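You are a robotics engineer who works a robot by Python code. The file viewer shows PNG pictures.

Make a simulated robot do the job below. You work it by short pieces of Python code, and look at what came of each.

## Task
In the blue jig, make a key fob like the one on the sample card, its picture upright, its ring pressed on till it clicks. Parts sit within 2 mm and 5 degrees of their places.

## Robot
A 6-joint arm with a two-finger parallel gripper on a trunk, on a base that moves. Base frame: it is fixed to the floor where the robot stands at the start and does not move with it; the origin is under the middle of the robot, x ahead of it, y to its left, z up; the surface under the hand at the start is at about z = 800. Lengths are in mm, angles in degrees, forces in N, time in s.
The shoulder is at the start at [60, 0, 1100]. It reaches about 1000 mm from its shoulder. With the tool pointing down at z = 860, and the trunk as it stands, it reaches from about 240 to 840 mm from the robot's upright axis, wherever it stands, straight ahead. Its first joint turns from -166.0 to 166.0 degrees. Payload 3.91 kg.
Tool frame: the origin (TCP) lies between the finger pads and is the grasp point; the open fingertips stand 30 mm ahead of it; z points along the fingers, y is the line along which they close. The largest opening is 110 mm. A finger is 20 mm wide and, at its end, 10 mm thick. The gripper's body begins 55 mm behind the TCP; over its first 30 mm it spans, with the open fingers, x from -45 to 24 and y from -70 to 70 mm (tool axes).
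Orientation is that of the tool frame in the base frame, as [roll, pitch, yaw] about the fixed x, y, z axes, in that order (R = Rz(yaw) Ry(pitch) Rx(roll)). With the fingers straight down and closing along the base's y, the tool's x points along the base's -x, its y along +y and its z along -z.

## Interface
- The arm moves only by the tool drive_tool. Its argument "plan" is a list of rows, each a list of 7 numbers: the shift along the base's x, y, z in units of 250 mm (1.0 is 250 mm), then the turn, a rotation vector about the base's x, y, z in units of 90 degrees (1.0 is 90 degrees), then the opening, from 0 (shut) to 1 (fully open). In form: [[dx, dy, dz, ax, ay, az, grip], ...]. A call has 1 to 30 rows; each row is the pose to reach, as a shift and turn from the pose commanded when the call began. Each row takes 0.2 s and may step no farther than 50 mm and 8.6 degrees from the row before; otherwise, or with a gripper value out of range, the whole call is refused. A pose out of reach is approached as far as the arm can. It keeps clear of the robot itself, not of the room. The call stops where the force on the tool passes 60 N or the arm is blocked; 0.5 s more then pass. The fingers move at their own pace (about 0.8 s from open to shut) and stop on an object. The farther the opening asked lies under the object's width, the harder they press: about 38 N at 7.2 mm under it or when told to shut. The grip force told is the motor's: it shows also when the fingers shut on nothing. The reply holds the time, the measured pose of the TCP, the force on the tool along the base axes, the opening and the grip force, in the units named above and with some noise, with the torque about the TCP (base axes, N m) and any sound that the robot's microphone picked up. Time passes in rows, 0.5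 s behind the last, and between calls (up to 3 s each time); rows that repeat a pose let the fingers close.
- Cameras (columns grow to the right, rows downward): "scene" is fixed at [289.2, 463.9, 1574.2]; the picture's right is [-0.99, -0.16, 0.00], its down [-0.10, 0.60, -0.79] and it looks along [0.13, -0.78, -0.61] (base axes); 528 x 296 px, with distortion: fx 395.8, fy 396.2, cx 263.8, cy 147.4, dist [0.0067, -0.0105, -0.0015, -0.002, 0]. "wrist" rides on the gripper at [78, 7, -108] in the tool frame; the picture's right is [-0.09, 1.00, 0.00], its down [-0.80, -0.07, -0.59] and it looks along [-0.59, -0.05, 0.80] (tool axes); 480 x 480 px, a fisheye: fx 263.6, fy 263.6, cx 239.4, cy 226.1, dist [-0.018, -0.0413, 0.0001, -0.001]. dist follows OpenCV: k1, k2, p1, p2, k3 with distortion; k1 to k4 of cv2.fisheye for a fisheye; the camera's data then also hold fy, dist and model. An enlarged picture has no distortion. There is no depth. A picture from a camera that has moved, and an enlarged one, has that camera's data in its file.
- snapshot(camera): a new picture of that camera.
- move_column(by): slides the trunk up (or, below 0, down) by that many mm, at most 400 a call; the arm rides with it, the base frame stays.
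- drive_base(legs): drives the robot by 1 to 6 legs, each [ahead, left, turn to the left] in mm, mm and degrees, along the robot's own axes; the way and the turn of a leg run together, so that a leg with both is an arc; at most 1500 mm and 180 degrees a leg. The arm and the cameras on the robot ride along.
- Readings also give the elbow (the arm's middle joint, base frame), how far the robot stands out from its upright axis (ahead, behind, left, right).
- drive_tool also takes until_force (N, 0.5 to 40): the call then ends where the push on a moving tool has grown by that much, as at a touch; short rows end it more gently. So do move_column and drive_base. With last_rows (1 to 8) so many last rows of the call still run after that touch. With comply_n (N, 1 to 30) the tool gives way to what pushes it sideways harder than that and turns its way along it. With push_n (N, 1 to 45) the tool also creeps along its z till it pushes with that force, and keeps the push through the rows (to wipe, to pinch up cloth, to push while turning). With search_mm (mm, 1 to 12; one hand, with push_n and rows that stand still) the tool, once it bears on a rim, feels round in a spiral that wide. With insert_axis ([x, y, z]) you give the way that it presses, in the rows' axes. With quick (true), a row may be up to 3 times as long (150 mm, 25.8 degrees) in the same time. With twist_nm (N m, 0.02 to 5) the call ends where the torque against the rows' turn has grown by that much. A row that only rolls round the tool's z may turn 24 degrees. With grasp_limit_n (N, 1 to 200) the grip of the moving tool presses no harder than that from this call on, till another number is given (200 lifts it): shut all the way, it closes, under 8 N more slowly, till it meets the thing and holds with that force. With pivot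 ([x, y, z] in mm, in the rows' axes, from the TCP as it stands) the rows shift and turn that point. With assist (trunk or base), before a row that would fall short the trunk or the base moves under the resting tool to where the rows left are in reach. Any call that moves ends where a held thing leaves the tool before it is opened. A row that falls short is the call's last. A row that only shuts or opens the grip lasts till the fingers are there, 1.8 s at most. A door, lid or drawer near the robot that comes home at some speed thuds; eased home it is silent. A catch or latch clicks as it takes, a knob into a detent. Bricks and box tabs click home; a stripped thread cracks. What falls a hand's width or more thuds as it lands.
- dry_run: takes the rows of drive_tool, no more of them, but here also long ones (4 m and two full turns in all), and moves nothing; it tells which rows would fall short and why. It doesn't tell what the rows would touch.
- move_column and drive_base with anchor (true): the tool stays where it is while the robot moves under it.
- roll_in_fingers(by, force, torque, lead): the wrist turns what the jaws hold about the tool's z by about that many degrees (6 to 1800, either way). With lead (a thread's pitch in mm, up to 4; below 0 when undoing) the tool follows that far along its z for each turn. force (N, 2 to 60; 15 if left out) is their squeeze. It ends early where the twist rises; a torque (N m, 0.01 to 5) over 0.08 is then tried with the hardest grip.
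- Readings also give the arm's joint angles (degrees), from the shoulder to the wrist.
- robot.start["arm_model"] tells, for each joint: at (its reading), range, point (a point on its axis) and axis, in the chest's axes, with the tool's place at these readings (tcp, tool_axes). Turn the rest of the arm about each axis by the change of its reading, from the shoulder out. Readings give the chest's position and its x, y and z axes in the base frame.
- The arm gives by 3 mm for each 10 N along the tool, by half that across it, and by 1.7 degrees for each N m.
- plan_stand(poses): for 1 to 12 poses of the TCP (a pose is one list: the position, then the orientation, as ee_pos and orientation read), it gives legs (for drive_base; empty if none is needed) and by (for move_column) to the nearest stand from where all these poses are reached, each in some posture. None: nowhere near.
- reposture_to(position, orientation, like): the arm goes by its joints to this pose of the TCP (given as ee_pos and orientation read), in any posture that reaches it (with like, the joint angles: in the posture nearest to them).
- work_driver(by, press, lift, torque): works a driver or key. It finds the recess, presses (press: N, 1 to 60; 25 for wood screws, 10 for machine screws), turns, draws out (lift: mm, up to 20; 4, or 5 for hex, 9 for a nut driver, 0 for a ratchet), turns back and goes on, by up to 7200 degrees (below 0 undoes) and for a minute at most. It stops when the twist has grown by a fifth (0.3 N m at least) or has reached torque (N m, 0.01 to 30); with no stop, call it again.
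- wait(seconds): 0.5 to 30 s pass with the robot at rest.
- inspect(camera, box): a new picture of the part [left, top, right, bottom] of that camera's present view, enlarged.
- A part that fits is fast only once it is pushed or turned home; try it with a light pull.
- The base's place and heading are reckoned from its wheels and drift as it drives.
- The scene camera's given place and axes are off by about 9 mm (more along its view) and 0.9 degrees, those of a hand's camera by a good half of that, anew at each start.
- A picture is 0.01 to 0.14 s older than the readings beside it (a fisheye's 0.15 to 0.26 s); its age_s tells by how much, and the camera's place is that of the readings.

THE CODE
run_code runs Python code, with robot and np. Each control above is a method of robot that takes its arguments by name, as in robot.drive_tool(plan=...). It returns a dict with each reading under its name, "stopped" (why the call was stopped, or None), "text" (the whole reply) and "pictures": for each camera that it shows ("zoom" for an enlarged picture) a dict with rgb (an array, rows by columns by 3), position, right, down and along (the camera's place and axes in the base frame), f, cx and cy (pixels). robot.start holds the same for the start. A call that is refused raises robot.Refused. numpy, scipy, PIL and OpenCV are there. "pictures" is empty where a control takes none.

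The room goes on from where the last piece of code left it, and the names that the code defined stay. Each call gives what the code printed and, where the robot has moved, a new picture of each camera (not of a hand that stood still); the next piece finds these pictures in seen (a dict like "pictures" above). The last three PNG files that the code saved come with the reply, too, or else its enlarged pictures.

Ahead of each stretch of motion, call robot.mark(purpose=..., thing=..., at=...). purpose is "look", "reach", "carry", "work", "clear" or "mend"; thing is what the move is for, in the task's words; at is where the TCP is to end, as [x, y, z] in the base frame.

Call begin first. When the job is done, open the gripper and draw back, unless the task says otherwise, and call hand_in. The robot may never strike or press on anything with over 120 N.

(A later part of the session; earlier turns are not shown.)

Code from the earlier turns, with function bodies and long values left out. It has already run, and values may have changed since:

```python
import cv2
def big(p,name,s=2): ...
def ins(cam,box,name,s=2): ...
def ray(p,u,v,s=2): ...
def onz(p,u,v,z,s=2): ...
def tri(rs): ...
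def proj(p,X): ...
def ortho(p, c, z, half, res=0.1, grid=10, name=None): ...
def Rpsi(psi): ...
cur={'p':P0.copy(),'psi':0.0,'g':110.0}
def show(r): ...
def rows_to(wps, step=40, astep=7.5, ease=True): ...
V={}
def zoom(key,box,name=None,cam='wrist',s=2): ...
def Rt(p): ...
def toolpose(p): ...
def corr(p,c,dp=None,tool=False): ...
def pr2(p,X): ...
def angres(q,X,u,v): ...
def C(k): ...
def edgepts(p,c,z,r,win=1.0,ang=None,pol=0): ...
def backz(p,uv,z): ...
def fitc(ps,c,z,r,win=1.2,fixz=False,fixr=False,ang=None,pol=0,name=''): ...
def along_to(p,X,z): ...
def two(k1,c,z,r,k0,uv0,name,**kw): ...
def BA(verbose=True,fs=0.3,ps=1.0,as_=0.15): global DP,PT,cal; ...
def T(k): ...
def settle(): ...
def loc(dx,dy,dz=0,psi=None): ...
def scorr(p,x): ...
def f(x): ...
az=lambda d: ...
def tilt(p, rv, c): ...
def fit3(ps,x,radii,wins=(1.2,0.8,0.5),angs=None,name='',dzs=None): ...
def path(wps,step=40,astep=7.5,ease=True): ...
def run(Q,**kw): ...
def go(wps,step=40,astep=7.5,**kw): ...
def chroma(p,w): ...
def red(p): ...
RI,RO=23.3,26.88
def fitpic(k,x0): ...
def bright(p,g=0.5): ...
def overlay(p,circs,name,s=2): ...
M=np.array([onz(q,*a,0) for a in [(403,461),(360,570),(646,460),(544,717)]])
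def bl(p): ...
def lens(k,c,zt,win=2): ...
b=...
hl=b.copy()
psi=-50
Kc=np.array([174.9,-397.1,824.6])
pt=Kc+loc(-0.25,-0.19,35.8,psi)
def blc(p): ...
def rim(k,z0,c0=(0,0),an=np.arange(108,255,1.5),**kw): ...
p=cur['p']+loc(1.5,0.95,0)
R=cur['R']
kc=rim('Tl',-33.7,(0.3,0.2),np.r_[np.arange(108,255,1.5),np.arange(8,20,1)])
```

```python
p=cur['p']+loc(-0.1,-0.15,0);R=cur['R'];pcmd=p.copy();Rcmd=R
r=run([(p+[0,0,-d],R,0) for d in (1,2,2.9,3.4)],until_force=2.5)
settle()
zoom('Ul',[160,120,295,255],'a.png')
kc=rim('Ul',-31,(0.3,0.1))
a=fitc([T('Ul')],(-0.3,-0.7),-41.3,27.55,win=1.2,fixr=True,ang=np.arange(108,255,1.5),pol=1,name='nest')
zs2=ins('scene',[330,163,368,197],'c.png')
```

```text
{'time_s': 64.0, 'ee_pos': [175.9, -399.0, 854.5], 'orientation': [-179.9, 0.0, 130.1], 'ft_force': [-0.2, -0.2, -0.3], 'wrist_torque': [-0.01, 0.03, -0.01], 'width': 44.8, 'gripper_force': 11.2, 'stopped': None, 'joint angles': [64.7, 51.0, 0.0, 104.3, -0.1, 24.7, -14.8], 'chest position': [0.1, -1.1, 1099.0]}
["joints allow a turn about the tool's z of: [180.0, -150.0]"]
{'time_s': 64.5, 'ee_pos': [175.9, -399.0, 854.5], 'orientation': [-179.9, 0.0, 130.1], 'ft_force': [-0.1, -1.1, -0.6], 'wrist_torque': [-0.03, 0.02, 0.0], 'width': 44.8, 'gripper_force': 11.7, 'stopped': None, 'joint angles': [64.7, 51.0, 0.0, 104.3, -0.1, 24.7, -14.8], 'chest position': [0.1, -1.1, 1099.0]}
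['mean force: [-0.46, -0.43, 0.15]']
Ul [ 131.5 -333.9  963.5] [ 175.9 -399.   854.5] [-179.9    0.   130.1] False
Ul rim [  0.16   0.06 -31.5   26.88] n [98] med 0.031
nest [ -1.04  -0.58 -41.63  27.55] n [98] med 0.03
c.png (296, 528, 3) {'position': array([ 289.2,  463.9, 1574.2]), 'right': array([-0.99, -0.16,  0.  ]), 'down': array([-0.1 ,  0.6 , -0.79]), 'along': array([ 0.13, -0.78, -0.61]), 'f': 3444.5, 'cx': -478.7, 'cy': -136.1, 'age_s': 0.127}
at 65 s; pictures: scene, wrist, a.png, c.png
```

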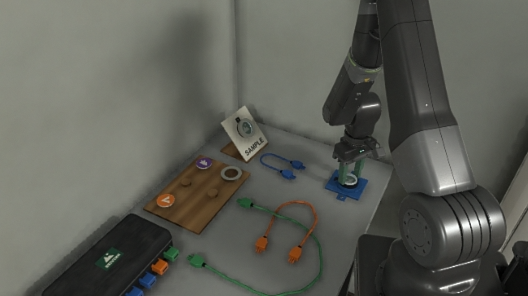

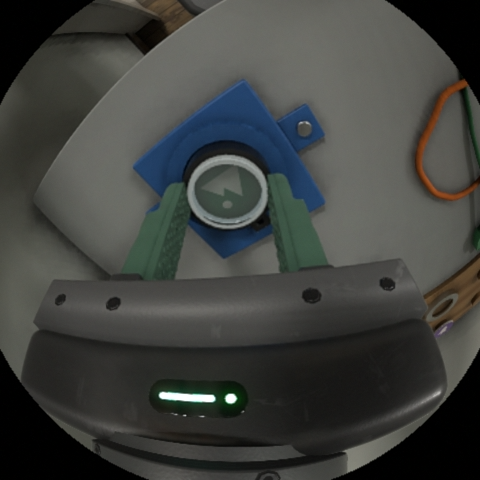

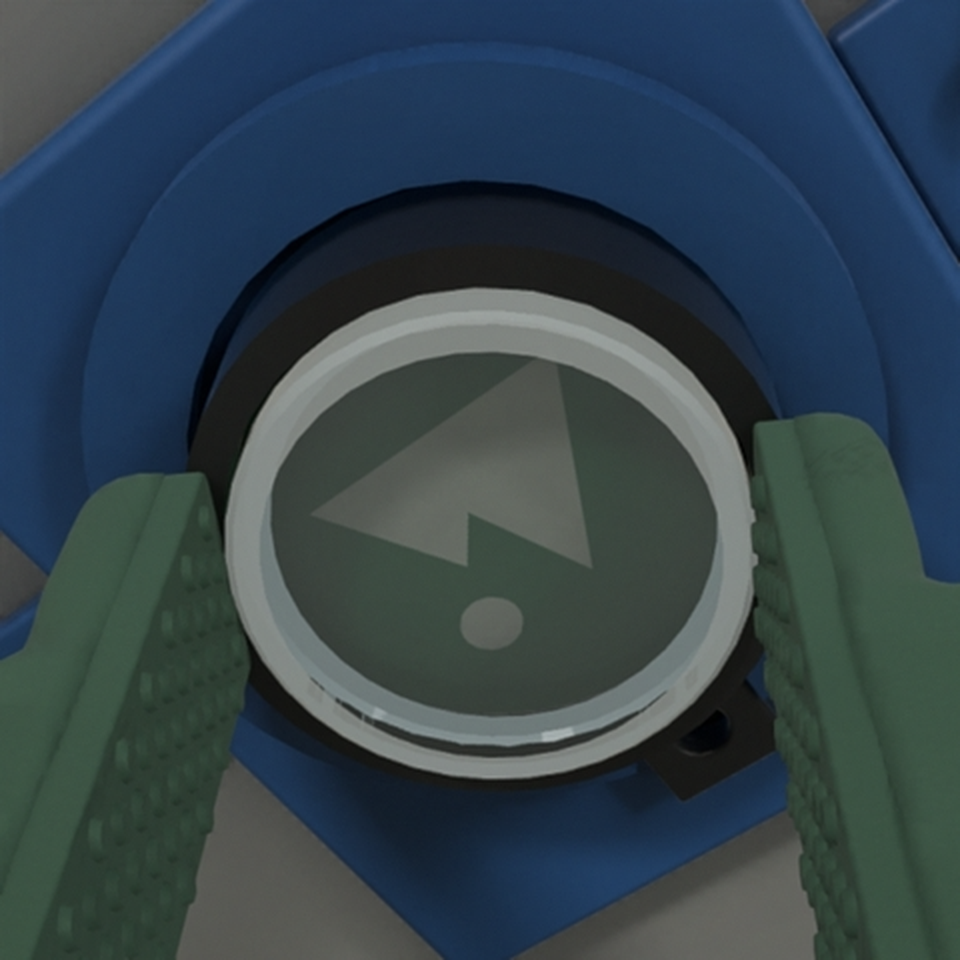

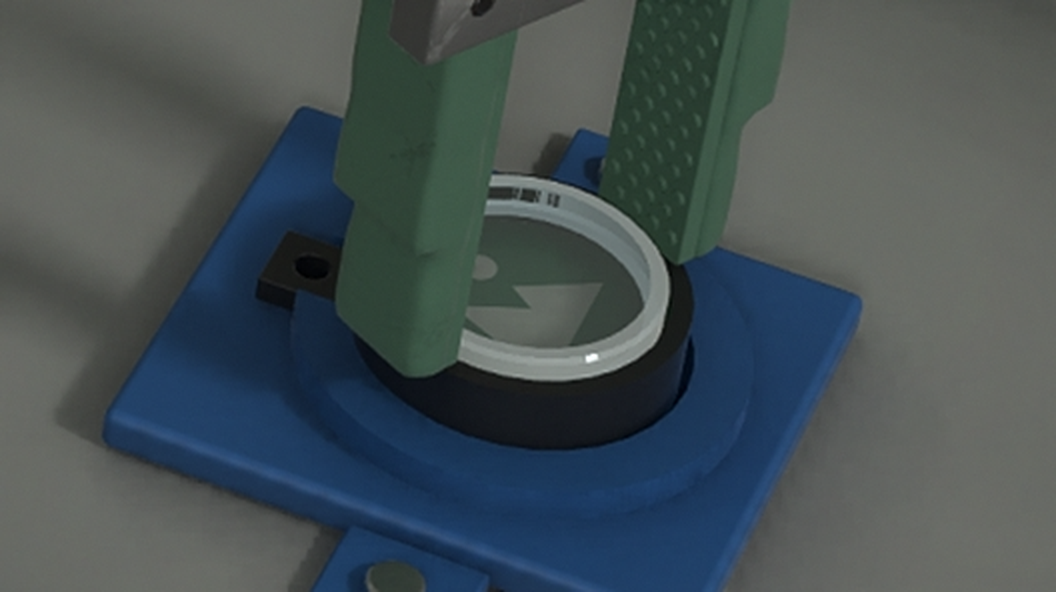

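```python
robot.mark(purpose='clear',thing='clear lens',at=[176,-398,870])
p=cur['p'].copy();R=cur['R']
r=run([(p,R,54),(p+[0,0,4],R,64),(p+[0,0,14],R,76)])
zoom('Vl',[160,110,295,245],'a.png')
zs2=ins('scene',[330,163,368,197],'c.png')
big(V['Pring'],'b.png')
ro=fitc([C('Pring')],onz(C('Pring'),560,490,818.5),818.5,30.5,win=1,fixz=True,name='dummy') if False else None
ro=fitc([bl(C('Pring'))],(512.7,-374),818.5,30.5,win=3,fixz=True,pol=-1,ang=np.arange(100,390,2),name='P')
ro=fitc([bl(C('1ring')),bl(C('0T'))],ro,818.5,30.5,win=2,pol=-1,name='out')
ri=fitc([bl(C('1ring')),bl(C('0T'))],ro,ro[2],20.1,win=1,pol=1,name='in')
```

```text
{'time_s': 65.9, 'ee_pos': [176.6, -397.7, 870.5], 'orientation': [-179.8, 0.1, 130.1], 'ft_force': [-0.2, 0.5, -0.1], 'wrist_torque': [-0.02, 0.01, 0.01], 'width': 75.7, 'gripper_force': 0.0, 'stopped': None, 'joint angles': [64.6, 49.0, 0.0, 104.6, -0.1, 26.2, -14.6], 'chest position': [-0.0, -1.0, 1099.0]}
["joints allow a turn about the tool's z of: [180.0, -150.0]"]
Vl [ 132.  -332.5  976.8] [ 176.6 -397.7  870.5] [-179.8    0.1  130.1] False
c.png (296, 528, 3) {'position': array([ 289.2,  463.9, 1574.2]), 'right': array([-0.99, -0.16,  0.  ]), 'down': array([-0.1 ,  0.6 , -0.79]), 'along': array([ 0.13, -0.78, -0.61]), 'f': 3444.5, 'cx': -478.7, 'cy': -136.1, 'age_s': 0.128}
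P [ 513.24 -375.47  818.5    30.71] n [113] med 0.031
out [ 512.81 -373.89  818.81   30.65] n [108, 105] med 0.044
in [ 512.62 -372.74  820.25   19.87] n [120, 120] med 0.059
at 66 s; pictures: scene, wrist, a.png, c.png, b.png
```

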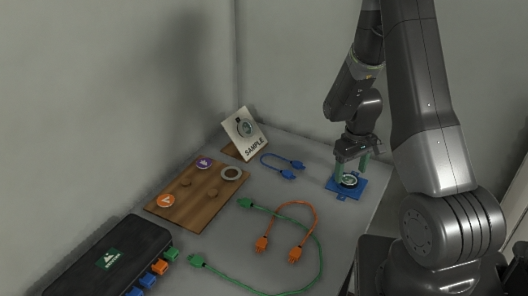

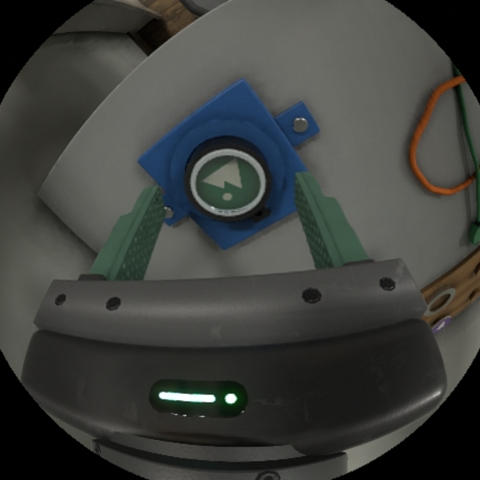

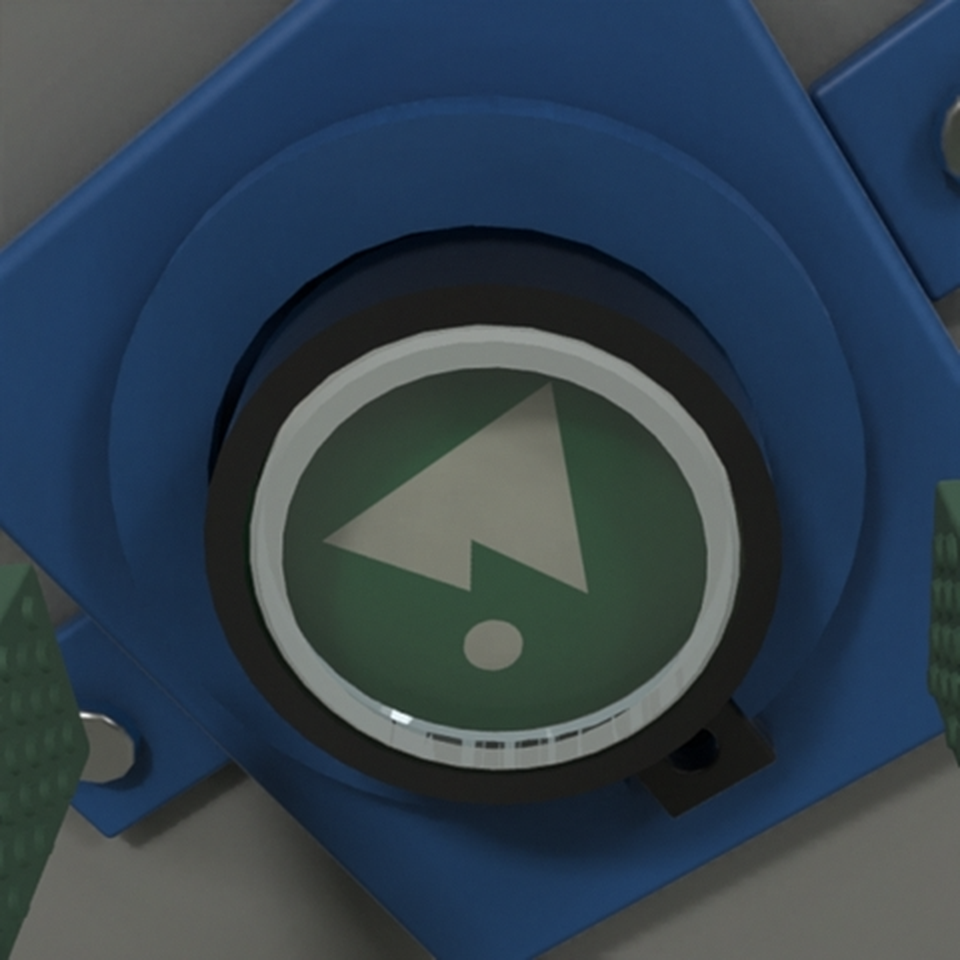

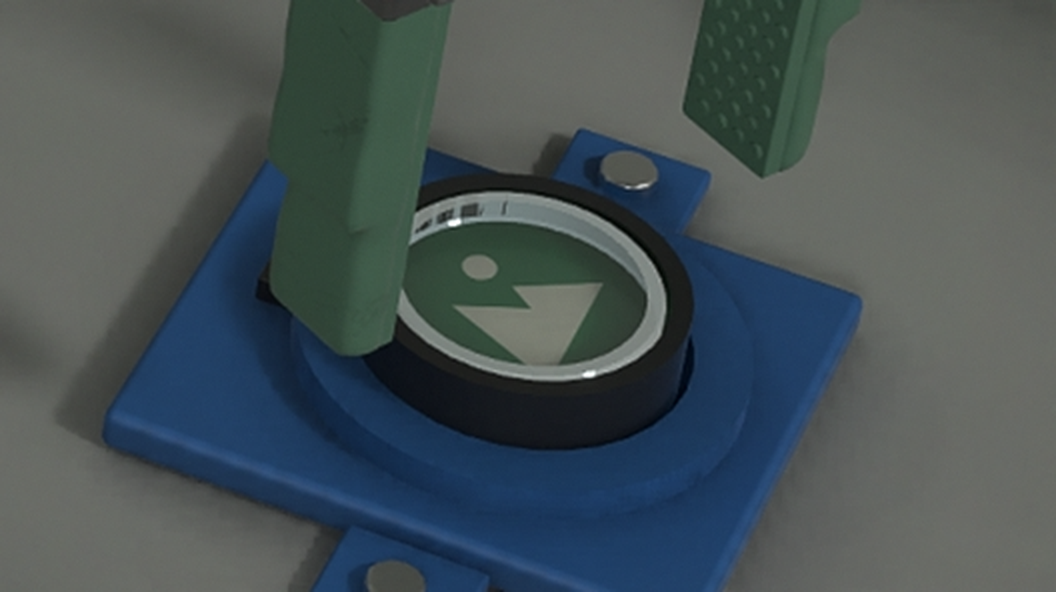

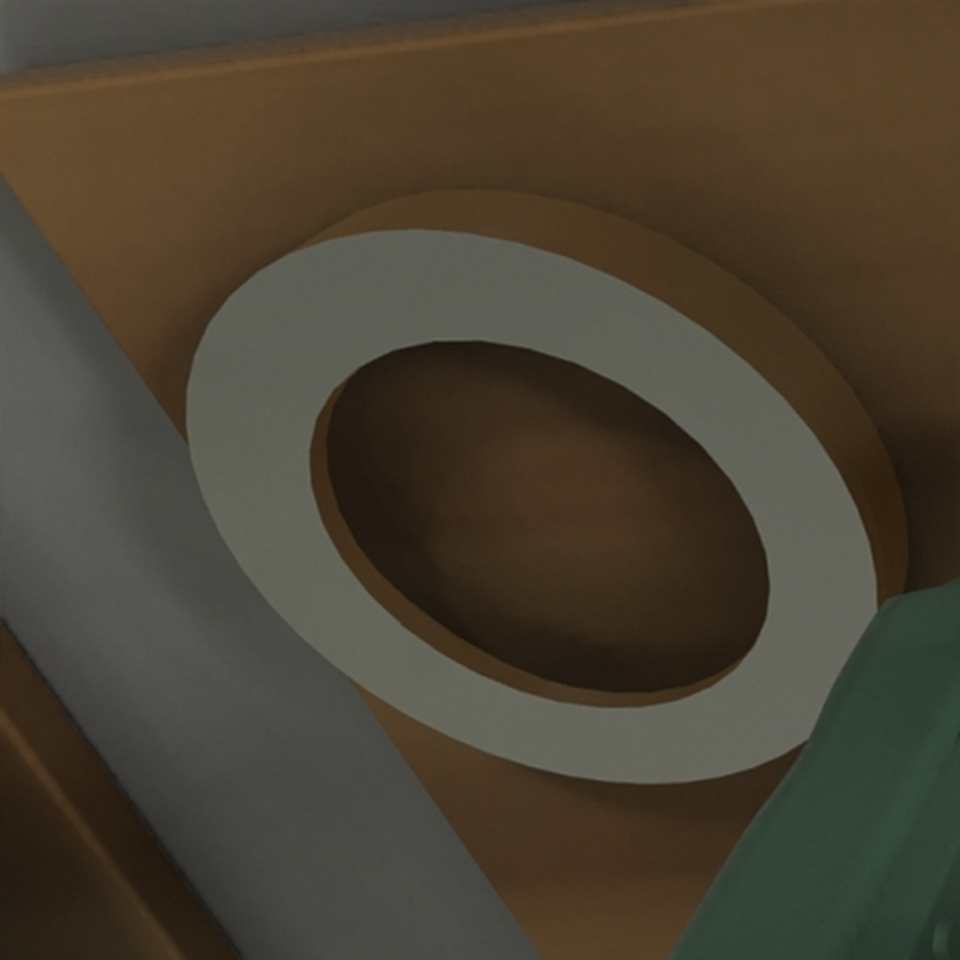

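```python
for t in (8,9,10,11): print(t,np.linalg.norm(onz(C('Pring'),907,545,818.5-t)[:2]-[513.24,-375.47]),np.linalg.norm(onz(C('Pring'),470,189,818.5-t)[:2]-[513.24,-375.47]))
for t in (1.5,2,2.5,3): print(t,np.linalg.norm(onz(C('Pring'),327,445,818.5-t)[:2]-[513.24,-375.47]),np.linalg.norm(onz(C('Pring'),310,455,818.5)[:2]-[513.24,-375.47]))
robot.mark(purpose='reach',thing='ring',at=[512.9,-374.3,842.5])
Rg_=np.array([512.9,-374.3,819])+[-0.8,0,-0.3];p=cur['p'].copy()
r=go([(p+[25,2,10],-48,76),(Rg_+[-25,0,56],-21,76),(Rg_+[-2,0,42],-20,76),(Rg_+[0,0,23.5],-20,76)],step=32)
settle()
zoom('Wr',[158,125,302,269],'a.png')
hr=fit3([bl(T('Wr'))],[*onz(T('Wr'),462,495,-23.5),0,0],[20.1,30.65],wins=(2,1.2,0.8,0.5),name='ring')
```

```text
8 31.038129748966 31.21902103945112
9 30.697475883179003 30.842786737438708
10 30.373041271857186 30.481336445557645
11 30.065350984553618 30.13520213952703
1.5 19.85778723602294 20.431884306120633
2 20.10981658397674 20.431884306120633
2.5 20.37104239245967 20.431884306120633
3 20.64111550410409 20.431884306120633
{'time_s': 69.7, 'ee_pos': [512.8, -374.8, 843.0], 'orientation': [179.8, 0.0, 160.0], 'ft_force': [0.6, 0.4, 0.9], 'wrist_torque': [0.0, 0.02, -0.01], 'width': 75.7, 'gripper_force': 0.0, 'stopped': None, 'joint angles': [33.2, 63.1, 0.0, 71.7, 0.2, 45.1, -13.3], 'chest position': [1.6, -0.3, 1100.2]}
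["joints allow a turn about the tool's z of: [180.0, -160.0]"]
{'time_s': 70.2, 'ee_pos': [512.8, -374.8, 842.9], 'orientation': [179.7, 0.0, 160.0], 'ft_force': [0.8, 0.5, -0.3], 'wrist_torque': [0.03, 0.02, 0.02], 'width': 75.7, 'gripper_force': 0.2, 'stopped': None, 'joint angles': [33.2, 63.1, 0.0, 71.7, 0.2, 45.1, -13.3], 'chest position': [1.6, -0.3, 1100.2]}
['mean force: [0.02, 0.06, 0.24]']
Wr [ 441.9 -339.9  951.7] [ 512.8 -374.8  842.9] [179.7   0.  160. ] False
ring [  0.13  -1.19 -25.3   -0.31   0.33] [120, 120] 0.119
at 70 s; pictures: scene, wrist, a.png
```

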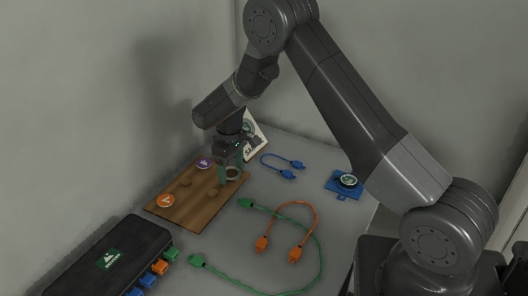

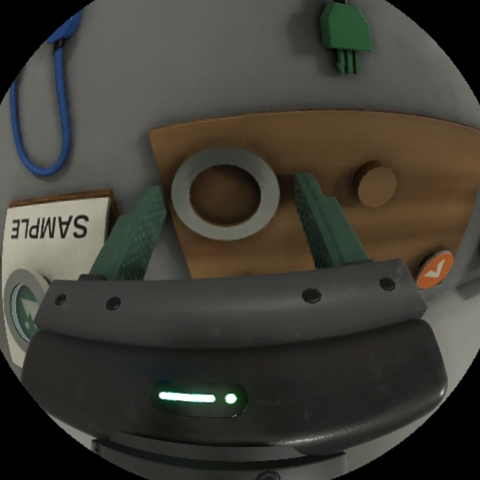

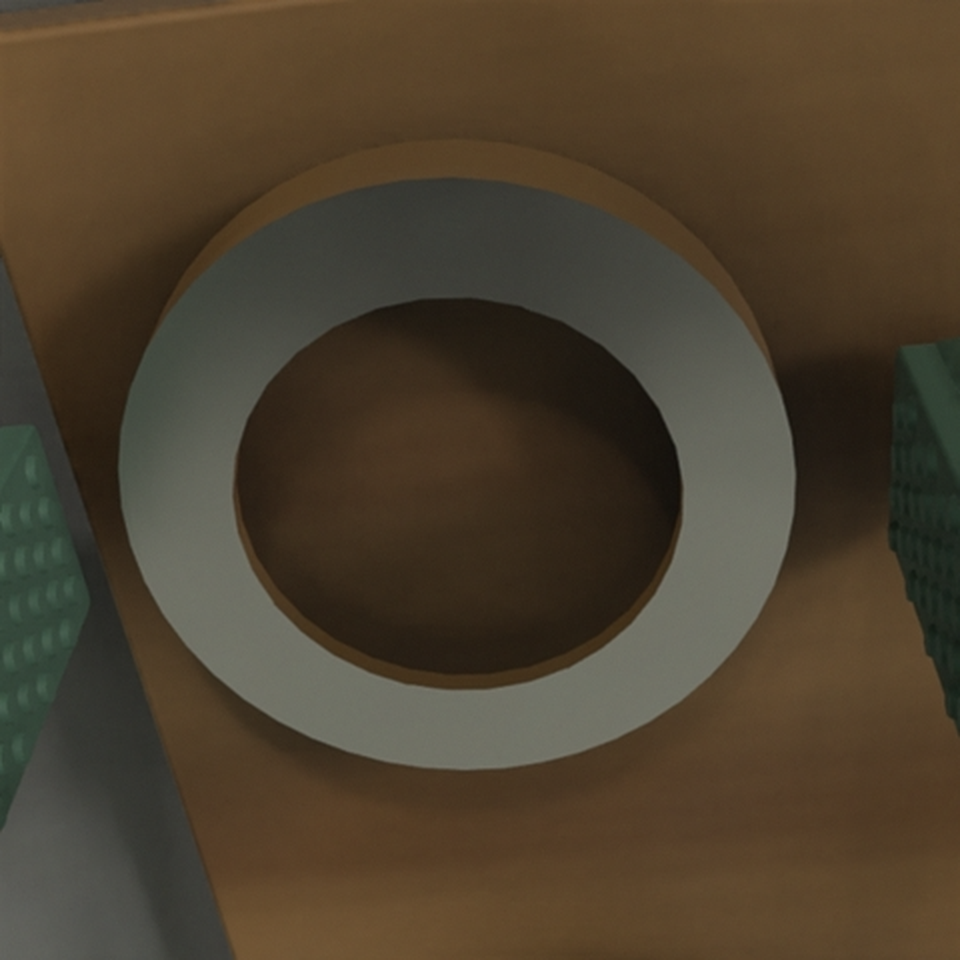

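```python
def blue(p):
    q=dict(p);q['rgb']=np.repeat(p['rgb'][...,2:],3,-1);return q
a=fitc([blue(T('Wr'))],hr,-24.5,30.55,fixz=True,pol=-1,name='o');b=fitc([blue(T('Wr'))],hr,-24.5,20.2,fixz=True,pol=1,name='i')
RRO,RRI=a[3],b[3]
p=cur['p']+loc(-0.2,-1.0,-1.9);R=cur['R']
r=run([(p,R,68),(p,R,0)],grasp_limit_n=30)
zoom('Xr',[158,125,302,269]);hr=fit3([blue(T('Xr'))],[0,0,-22.7,0,0],[RRI,RRO],wins=(2,1.2,0.8,0.5),name='ring')
if 57<r['width']<63:
    robot.mark(purpose='carry',thing='ring',at=[176,-397.5,855])
    r=run([(cur['p']+[0,0,d],cur['R'],0) for d in (1.5,4,7)])
    zoom('Yr',[158,125,302,269],'a.png');hr=fit3([blue(T('Yr'))],hr,[RRI,RRO],name='ring')
```

```text
o [ -0.43  -1.15 -24.5   30.31] n [120] med 0.032
i [ -0.41  -1.13 -24.5   20.23] n [120] med 0.029
{'time_s': 71.5, 'ee_pos': [512.2, -374.4, 840.1], 'orientation': [179.9, 0.0, 160.0], 'ft_force': [-0.2, 1.2, -0.2], 'wrist_torque': [0.0, 0.0, 0.01], 'width': 59.8, 'gripper_force': 29.0, 'stopped': None, 'joint angles': [33.3, 63.5, 0.0, 71.6, -0.1, 44.9, -13.1], 'chest position': [1.6, -0.3, 1100.2]}
["joints allow a turn about the tool's z of: [180.0, -160.0]"]
Xr [ 441.6 -341.9  949.2] [ 512.2 -374.4  840.1] [179.9   0.  160. ] False
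ring [ -0.78   0.15 -21.67  -0.29   0.14] [120, 120] 0.021
{'time_s': 72.4, 'ee_pos': [511.9, -374.4, 847.6], 'orientation': [179.9, 0.0, 160.0], 'ft_force': [-0.4, -0.5, 0.8], 'wrist_torque': [-0.01, 0.02, -0.01], 'width': 59.8, 'gripper_force': 29.1, 'stopped': None, 'joint angles': [33.2, 62.7, 0.0, 71.7, -0.1, 45.5, -13.1], 'chest position': [1.6, -0.2, 1100.2]}
["joints allow a turn about the tool's z of: [180.0, -160.0]"]
Yr [ 441.9 -341.9  955.9] [ 511.9 -374.4  847.6] [179.9   0.  160. ] False
ring [ -0.78   0.15 -21.69  -0.27   0.1 ] [120, 120] 0.022
at 72 s; pictures: scene, wrist, a.png
```

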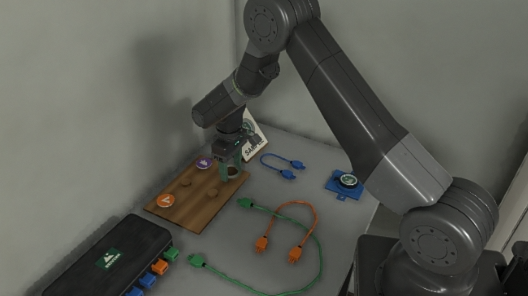

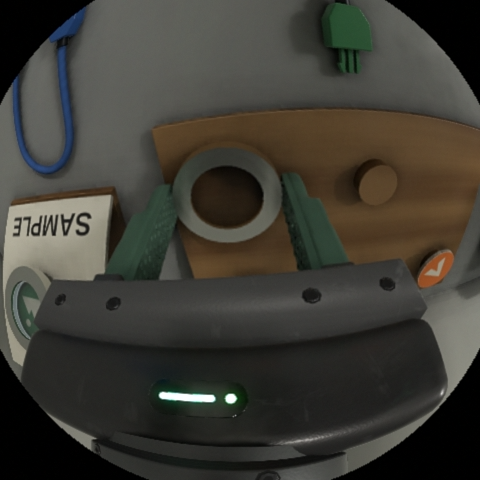

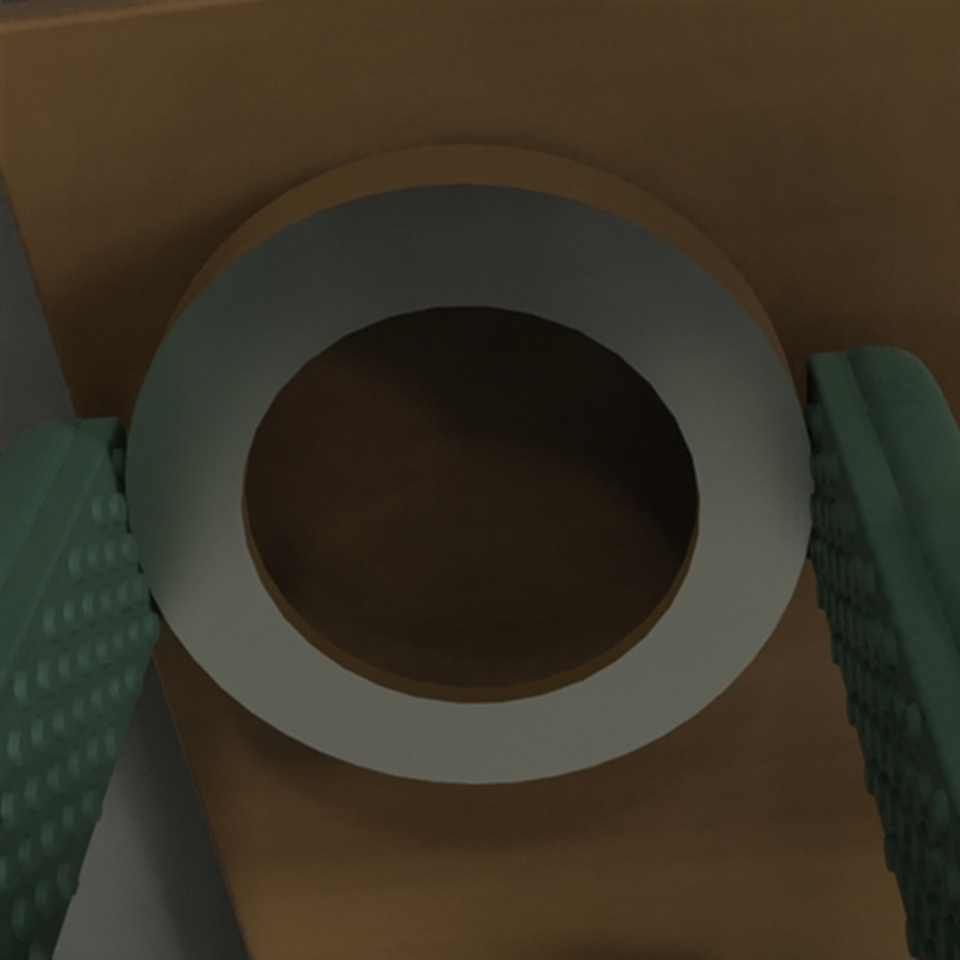

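```python
psi=-50;pt=np.array([176.8,-398.3,824.7])+loc(0.78,-0.15,34,psi)
p=cur['p'].copy()
r=go([(p+[-4,0,10],-20,0),(p+[-30,0,22],-22,0),(pt+[25,2,11],psi+2,0),(pt+[3,0,7],psi,0),(pt,psi,0)],step=26,astep=6.5)
settle()
zoom('Zr',[150,105,315,270],'a.png');hr=fit3([T('Zr')],hr,[RRI,RRO],name='ring')
zs2=ins('scene',[330,163,368,197],'c.png')
```

```text
{'time_s': 76.7, 'ee_pos': [176.1, -399.2, 859.1], 'orientation': [179.9, -0.3, 130.3], 'ft_force': [-1.3, 0.2, -0.8], 'wrist_torque': [0.0, -0.02, 0.01], 'width': 59.8, 'gripper_force': 29.1, 'stopped': None, 'joint angles': [64.6, 50.6, 0.0, 104.0, -0.1, 25.4, -14.7], 'chest position': [-0.5, -1.5, 1099.0]}
["joints allow a turn about the tool's z of: [180.0, -150.0]"]
{'time_s': 77.2, 'ee_pos': [175.9, -399.1, 859.0], 'orientation': [179.9, -0.3, 130.2], 'ft_force': [0.0, 0.1, -0.7], 'wrist_torque': [-0.05, -0.01, 0.0], 'width': 59.8, 'gripper_force': 29.2, 'stopped': None, 'joint angles': [64.6, 50.6, 0.0, 104.1, -0.1, 25.4, -14.8], 'chest position': [-0.5, -1.5, 1099.0]}
['mean force: [-0.13, 0.15, -0.35]']
Zr [ 133.  -335.8  968. ] [ 175.9 -399.1  859. ] [179.9  -0.3 130.2] False
ring [ -0.77   0.15 -21.68  -0.26   0.11] [120, 119] 0.035
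c.png (296, 528, 3) {'position': array([ 289.2,  463.9, 1574.2]), 'right': array([-0.99, -0.16,  0.  ]), 'down': array([-0.1 ,  0.6 , -0.79]), 'along': array([ 0.13, -0.78, -0.61]), 'f': 3444.5, 'cx': -478.7, 'cy': -136.1, 'age_s': 0.103}
at 77 s; pictures: scene, wrist, a.png, c.png
```

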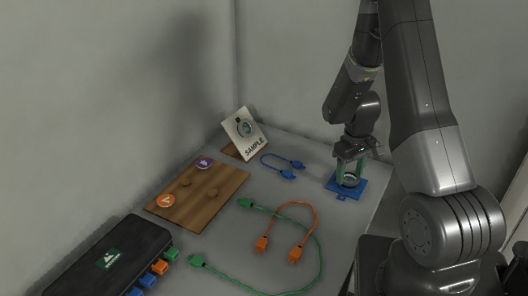

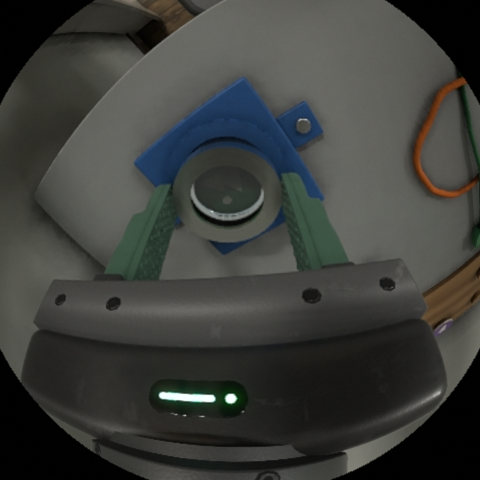

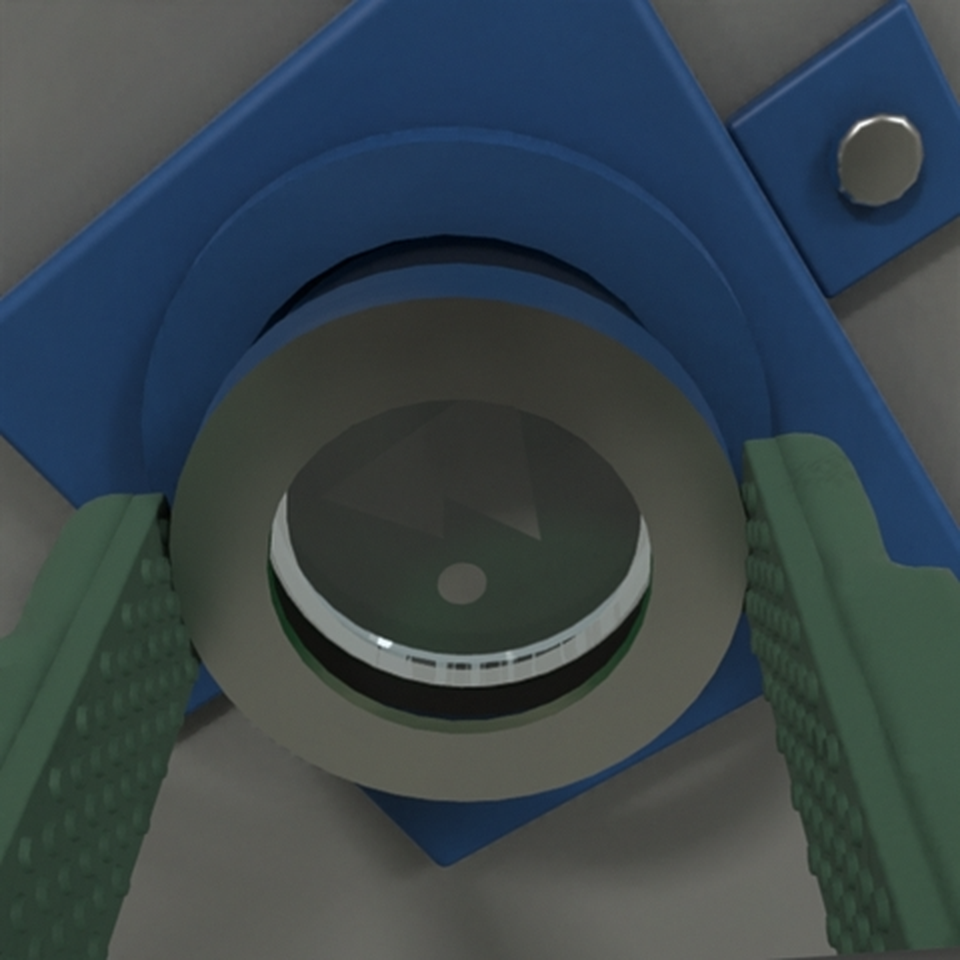

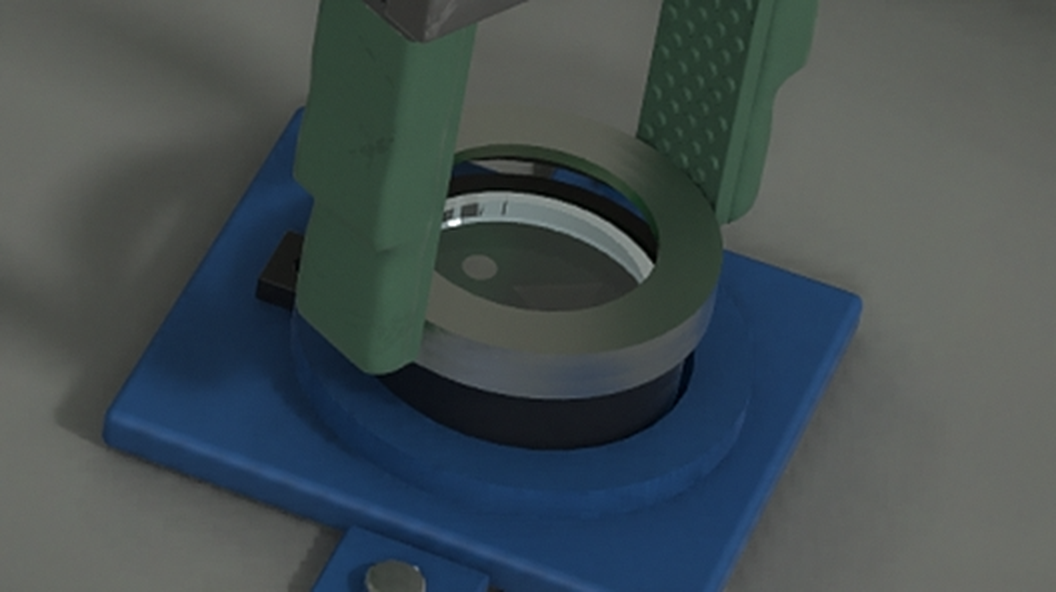

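```python
kV=fitc([blc(T('Vl'))],onz(T('Vl'),494,555,-43),-43,RO,win=2,fixr=True,pol=1,ang=np.arange(50,375,2),name='V case')
nV=fitc([T('Vl')],kV+[-1.2,-0.6,0,0],kV[2]-10.1,27.55,win=1.2,fixr=True,fixz=True,ang=np.arange(125,255,1.5),pol=1,name='V nest')
F=np.array([onz(T('Vl'),*a,kV[2]-8) for a in [(493,645),(588,594)]])-kV[:3]
print('pic dir',az(onz(T('Vl'),322,542,kV[2]-8)-onz(T('Vl'),552,381,kV[2]-8))+90,'tab',az(onz(T('Vl'),775,757,kV[2]-12)+onz(T('Vl'),673,815,kV[2]-12)-2*kV[:3]))
lV=fitc([T('Vl')],kV,kV[2]-2,23.1,win=1.2,fixr=True,fixz=True,ang=np.arange(-65,62,1.5),pol=-1,name='V lens')
for z in (-33,-34,-35):
    G_=np.array([onz(T('Zr'),*a,z-8) for a in [(462,583),(541,541)]])-F
    n_=fitc([T('Zr')],(-2,-0.5),z-10.1,27.55,win=1.8,fixr=True,fixz=True,ang=np.arange(145,222,1),pol=1,name='nest')
    l_=fitc([T('Zr')],(-1,0),z-2,23.1,win=1.5,fixr=True,fixz=True,ang=np.arange(-65,62,1.5),pol=-1,name='lens')
    print(z,G_.mean(0),(n_-nV+kV)[:2],(l_-lV+kV)[:2],onz(T('Zr'),880,160,z-17.1)[:2]-57.2*np.array([np.cos(np.radians(120.4)),np.sin(np.radians(120.4))])+(kV-nV)[:2])
```

```text
V case [  0.23  -0.19 -41.11  26.88] n [163] med 0.031
V nest [ -1.03  -0.83 -51.21  27.55] n [87] med 0.031
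pic dir 30.55954485820272 tab 31.067050605083846
V lens [  1.25  -0.24 -43.11  23.1 ] n [85] med 0.033
nest [ -2.76  -0.37 -43.1   27.55] n [77] med 0.032
lens [ -0.93   0.15 -35.    23.1 ] n [85] med 0.029
-33 [ -1.81   0.19 -33.  ] [-1.51  0.27] [-1.94  0.2 ] [-1.56 -0.36]
nest [ -2.48  -0.47 -44.1   27.55] n [77] med 0.027
lens [ -0.21   0.06 -36.    23.1 ] n [85] med 0.03
-34 [ -1.24   0.13 -34.  ] [-1.22  0.17] [-1.22  0.11] [-1.29 -0.13]
nest [ -2.2   -0.56 -45.1   27.55] n [77] med 0.028
lens [  0.51  -0.04 -37.    23.1 ] n [85] med 0.059
-35 [ -0.67   0.06 -35.  ] [-0.95  0.08] [-0.5   0.01] [-1.02  0.11]
at 77 s; pictures: none, as the robot has not moved
```

```python
p=cur['p'].copy();R=cur['R'];p_h=p.copy()
r=run([(p+loc(x,y,-d),R,0) for x,y,d in [(-0.55,0,1.3),(-0.6,0,2.6),(-0.6,0,3.8),(-0.7,-0.1,5),(-0.9,-0.2,6.2),(-1.1,-0.3,7.4),(-1.2,-0.4,8.5),(-1.2,-0.4,9.5),(-1.2,-0.4,10.5)]],until_force=5)
settle()
zoom('ar',[150,105,315,270],'a.png');hr=fit3([T('ar')],hr,[RRI,RRO],name='ring')
zs2=ins('scene',[330,163,368,197],'c.png')
```

```text
{'time_s': 79.3, 'ee_pos': [175.9, -398.0, 849.7], 'orientation': [179.9, -0.2, 130.3], 'ft_force': [-0.8, -1.2, 1.4], 'wrist_torque': [-0.03, -0.04, 0.0], 'width': 59.8, 'gripper_force': 28.8, 'stopped': None, 'joint angles': [64.6, 51.8, 0.0, 104.2, -0.1, 24.1, -14.8], 'chest position': [-0.7, -1.6, 1098.9]}
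["joints allow a turn about the tool's z of: [180.0, -150.0]", 'heard: snap']
{'time_s': 79.8, 'ee_pos': [175.9, -398.0, 849.8], 'orientation': [179.9, -0.2, 130.2], 'ft_force': [-1.8, -0.9, 2.0], 'wrist_torque': [-0.05, -0.02, 0.02], 'width': 59.8, 'gripper_force': 28.6, 'stopped': None, 'joint angles': [64.6, 51.8, 0.0, 104.2, -0.1, 24.1, -14.8], 'chest position': [-0.7, -1.5, 1099.0]}
['mean force: [-1.11, -0.83, 1.99]']
ar [ 131.2 -333.5  958.2] [ 175.9 -398.   849.8] [179.9  -0.2 130.2] False
ring [ -0.69   0.15 -21.7   -0.25  -0.07] [120, 120] 0.036
c.png (296, 528, 3) {'position': array([ 289.2,  463.9, 1574.2]), 'right': array([-0.99, -0.16,  0.  ]), 'down': array([-0.1 ,  0.6 , -0.79]), 'along': array([ 0.13, -0.78, -0.61]), 'f': 3444.5, 'cx': -478.7, 'cy': -136.1, 'age_s': 0.096}
at 80 s; pictures: scene, wrist, a.png, c.png
```

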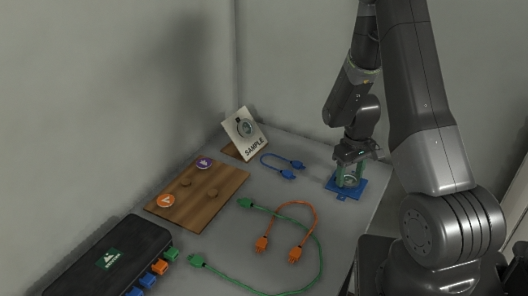

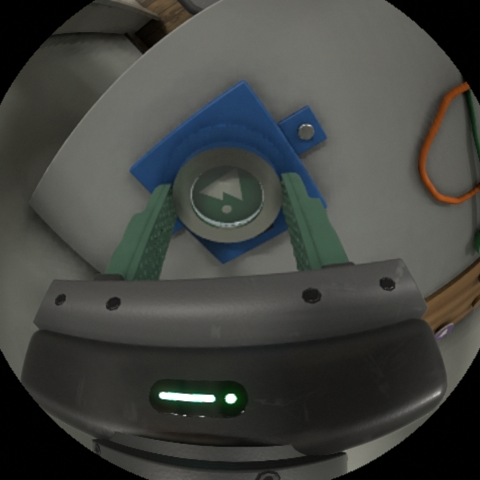

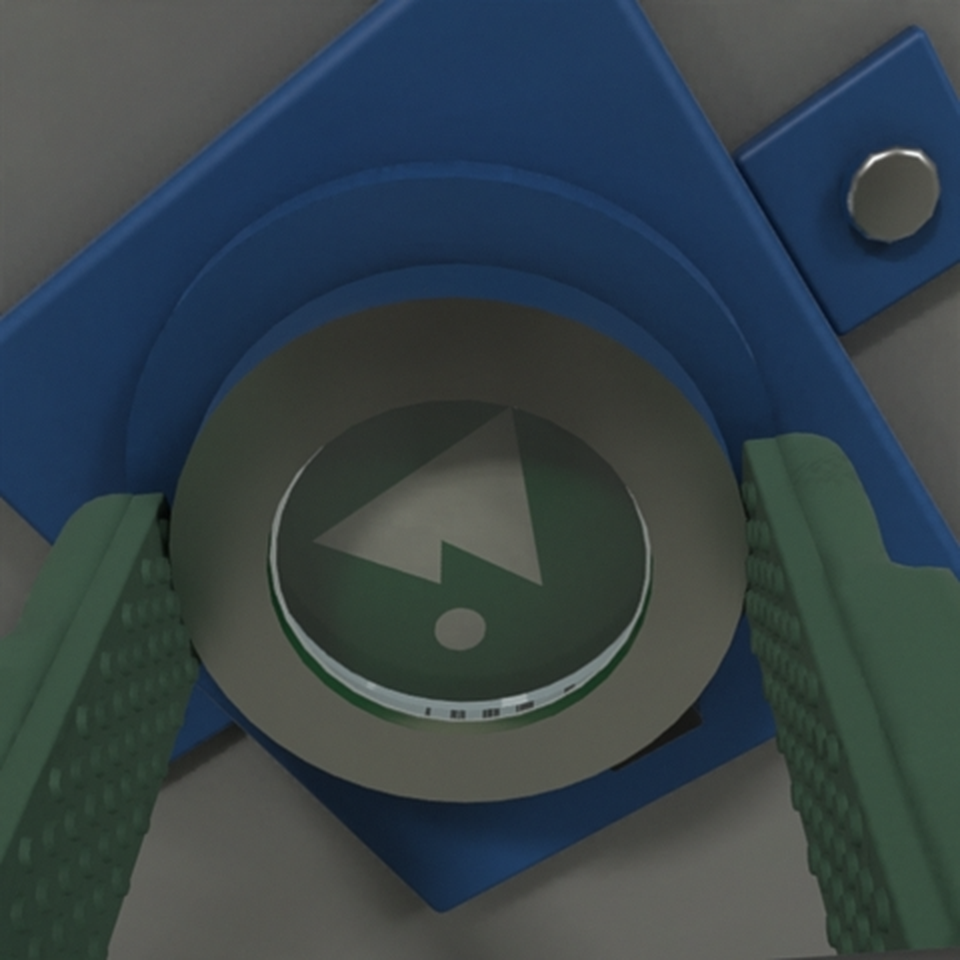

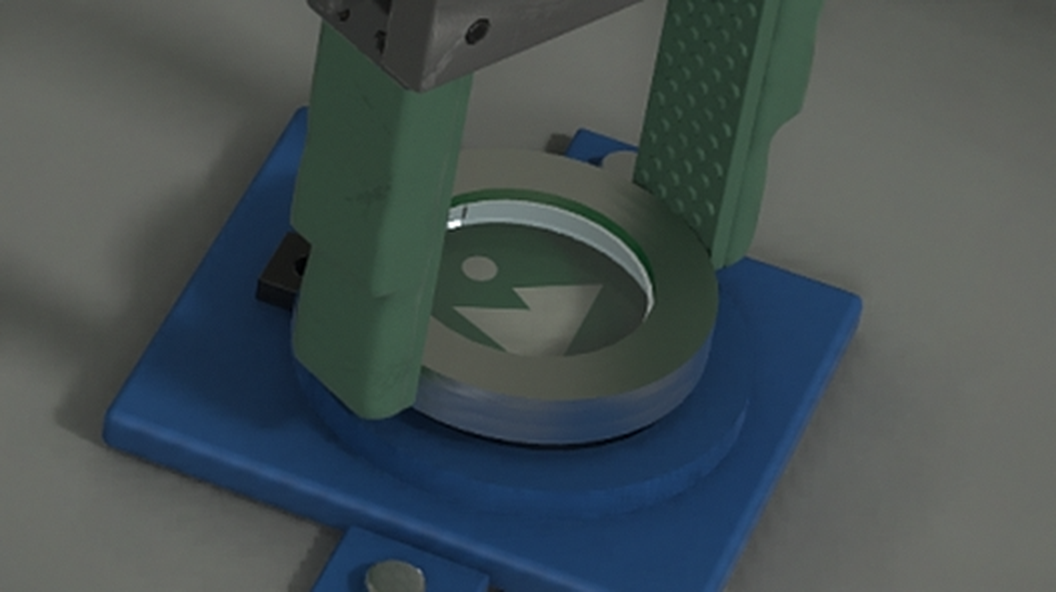

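```python
def depth(k,pts):
    for z in (-31,-32,-33,-34):
        N=np.array([onz(T(k),*a,z) for a in pts]);print(z,(np.linalg.norm(N-N.mean(0))/np.linalg.norm(M-M.mean(0))).round(4),end='; ')
    print('dir',az(N[2]-N[3])+90)
depth('ar',[(460,629),(543,586),(312,541),(513,407)])
robot.mark(purpose='work',thing='ring',at=[176,-398,849])
p=cur['p'].copy();R=cur['R'];p_s=p.copy()
r=run([(p+[0,0,-d],R,0) for d in (1.2,2.4,3.6,4.8,6)],until_force=20)
zoom('br',[150,105,315,270],'a.png');hr=fit3([T('br')],hr,[RRI,RRO],name='ring')
zs2=ins('scene',[330,163,368,197],'c.png')
```

```text
-31 0.9866; -32 0.994; -33 1.0014; -34 1.0088; dir 29.91986286426642
{'time_s': 81.2, 'ee_pos': [176.3, -398.1, 847.1], 'orientation': [179.9, -0.2, 130.2], 'ft_force': [-0.5, 0.0, 15.7], 'wrist_torque': [0.01, -0.01, -0.03], 'width': 60.3, 'gripper_force': 29.5, 'stopped': None, 'joint angles': [64.7, 52.2, 0.0, 103.9, 0.0, 23.9, -14.9], 'chest position': [-0.8, -1.8, 1099.2]}
["joints allow a turn about the tool's z of: [180.0, -150.0]"]
br [ 130.9 -333.7  956.2] [ 176.3 -398.1  847.1] [179.9  -0.2 130.2] False
ring [ -0.88   0.14 -20.52  -0.02  -0.43] [120, 120] 0.034
c.png (296, 528, 3) {'position': array([ 289.2,  463.9, 1574.2]), 'right': array([-0.99, -0.16,  0.  ]), 'down': array([-0.1 ,  0.6 , -0.79]), 'along': array([ 0.13, -0.78, -0.61]), 'f': 3444.5, 'cx': -478.7, 'cy': -136.1, 'age_s': 0.113}
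at 81 s; pictures: scene, wrist, a.png, c.png
```

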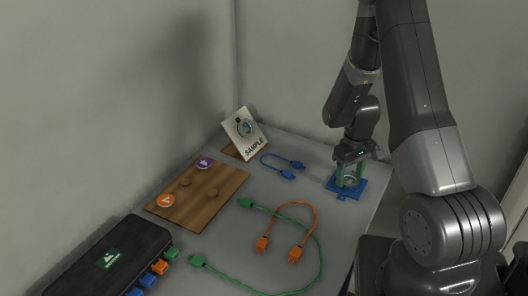

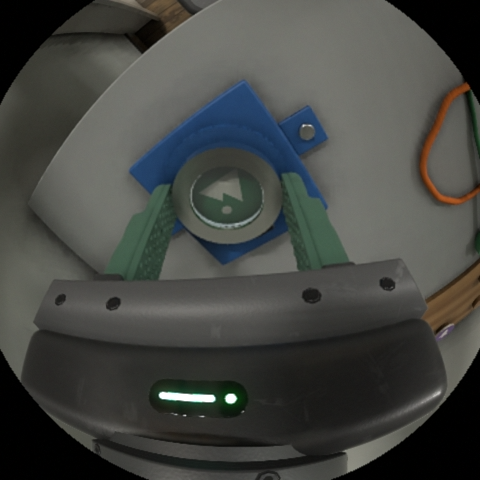

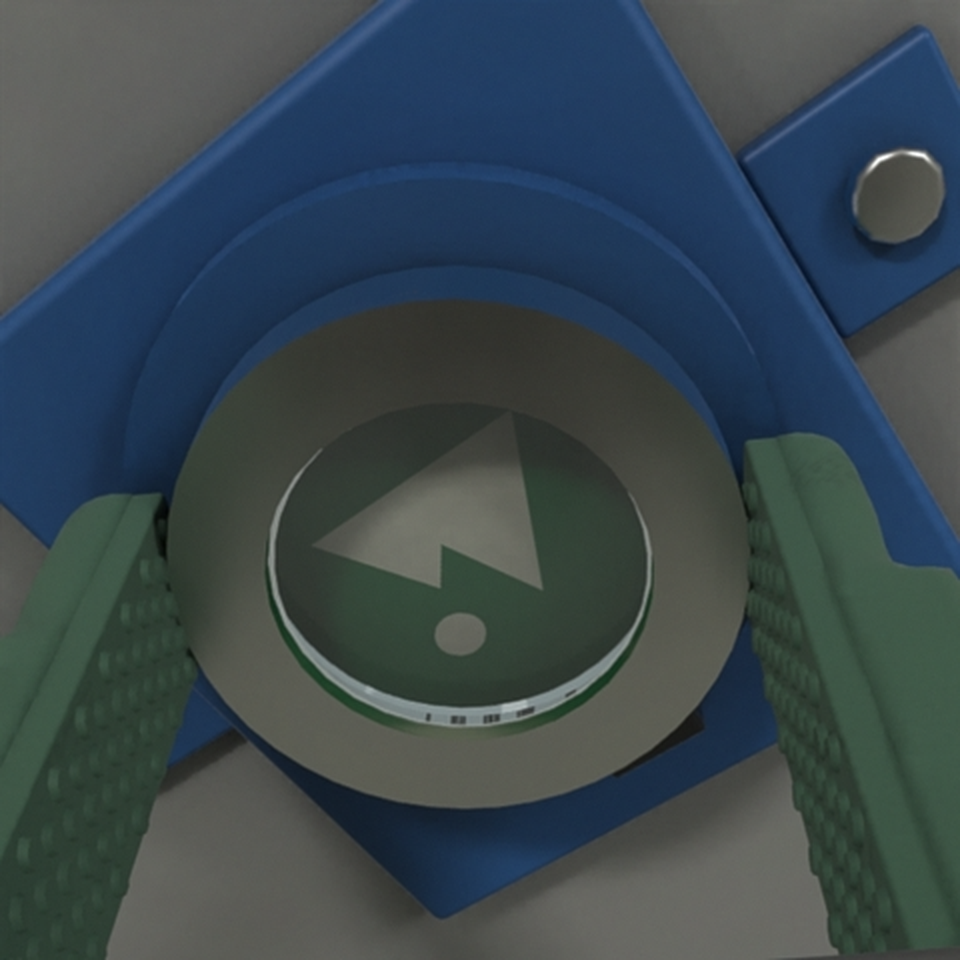

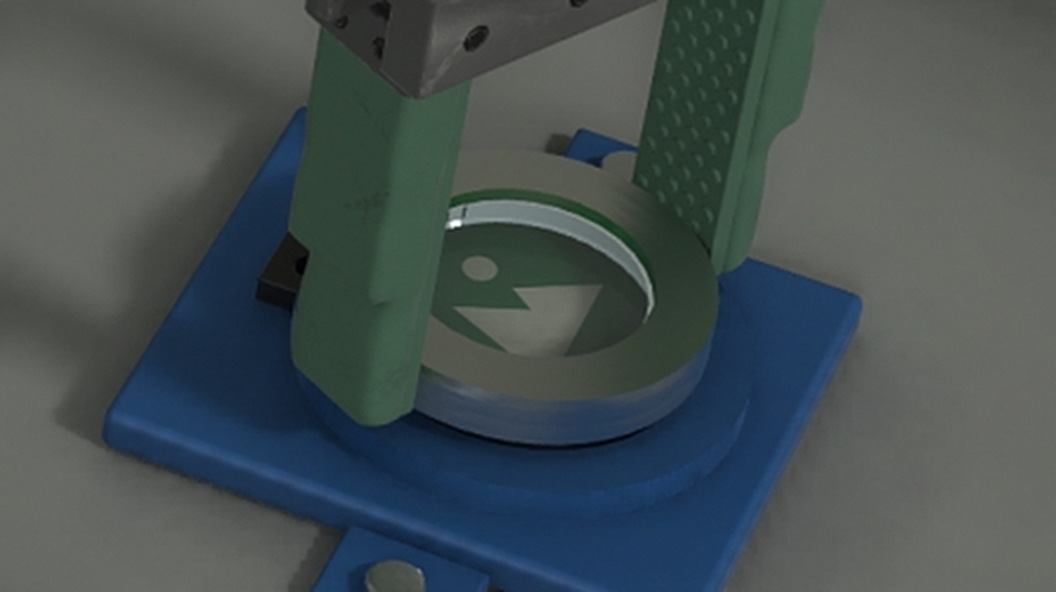

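```python
robot.mark(purpose='work',thing='ring',at=[176,-398,850])
p=cur['p'].copy();R=cur['R']
r=run([(p+[0,0,d],R,0) for d in (3,5,6.3,7)])
settle()
zoom('cr',[150,105,315,270],'a.png');hr=fit3([T('cr')],hr,[RRI,RRO],name='ring')
zs2=ins('scene',[330,163,368,197],'c.png')
```

```text
{'time_s': 82.2, 'ee_pos': [175.3, -399.2, 849.2], 'orientation': [179.9, -0.3, 130.2], 'ft_force': [0.5, 0.0, 0.4], 'wrist_torque': [0.02, 0.01, -0.02], 'width': 60.0, 'gripper_force': 28.8, 'stopped': None, 'joint angles': [64.6, 51.9, 0.0, 104.1, -0.2, 24.1, -14.7], 'chest position': [0.3, -1.9, 1099.6]}
["joints allow a turn about the tool's z of: [180.0, -150.0]"]
{'time_s': 82.7, 'ee_pos': [175.3, -399.2, 849.2], 'orientation': [179.9, -0.3, 130.2], 'ft_force': [-0.1, 0.4, -0.3], 'wrist_torque': [-0.01, 0.01, -0.01], 'width': 60.0, 'gripper_force': 29.3, 'stopped': None, 'joint angles': [64.6, 51.9, 0.0, 104.1, -0.2, 24.1, -14.7], 'chest position': [0.4, -1.9, 1099.7]}
['mean force: [-0.62, -0.1, -0.18]']
cr [ 132.6 -333.9  957.1] [ 175.3 -399.2  849.2] [179.9  -0.3 130.2] False
ring [ -0.9    0.14 -19.59   0.01  -0.34] [120, 120] 0.033
c.png (296, 528, 3) {'position': array([ 289.2,  463.9, 1574.2]), 'right': array([-0.99, -0.16,  0.  ]), 'down': array([-0.1 ,  0.6 , -0.79]), 'along': array([ 0.13, -0.78, -0.61]), 'f': 3444.5, 'cx': -478.7, 'cy': -136.1, 'age_s': 0.12}
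at 83 s; pictures: scene, wrist, a.png, c.png
```

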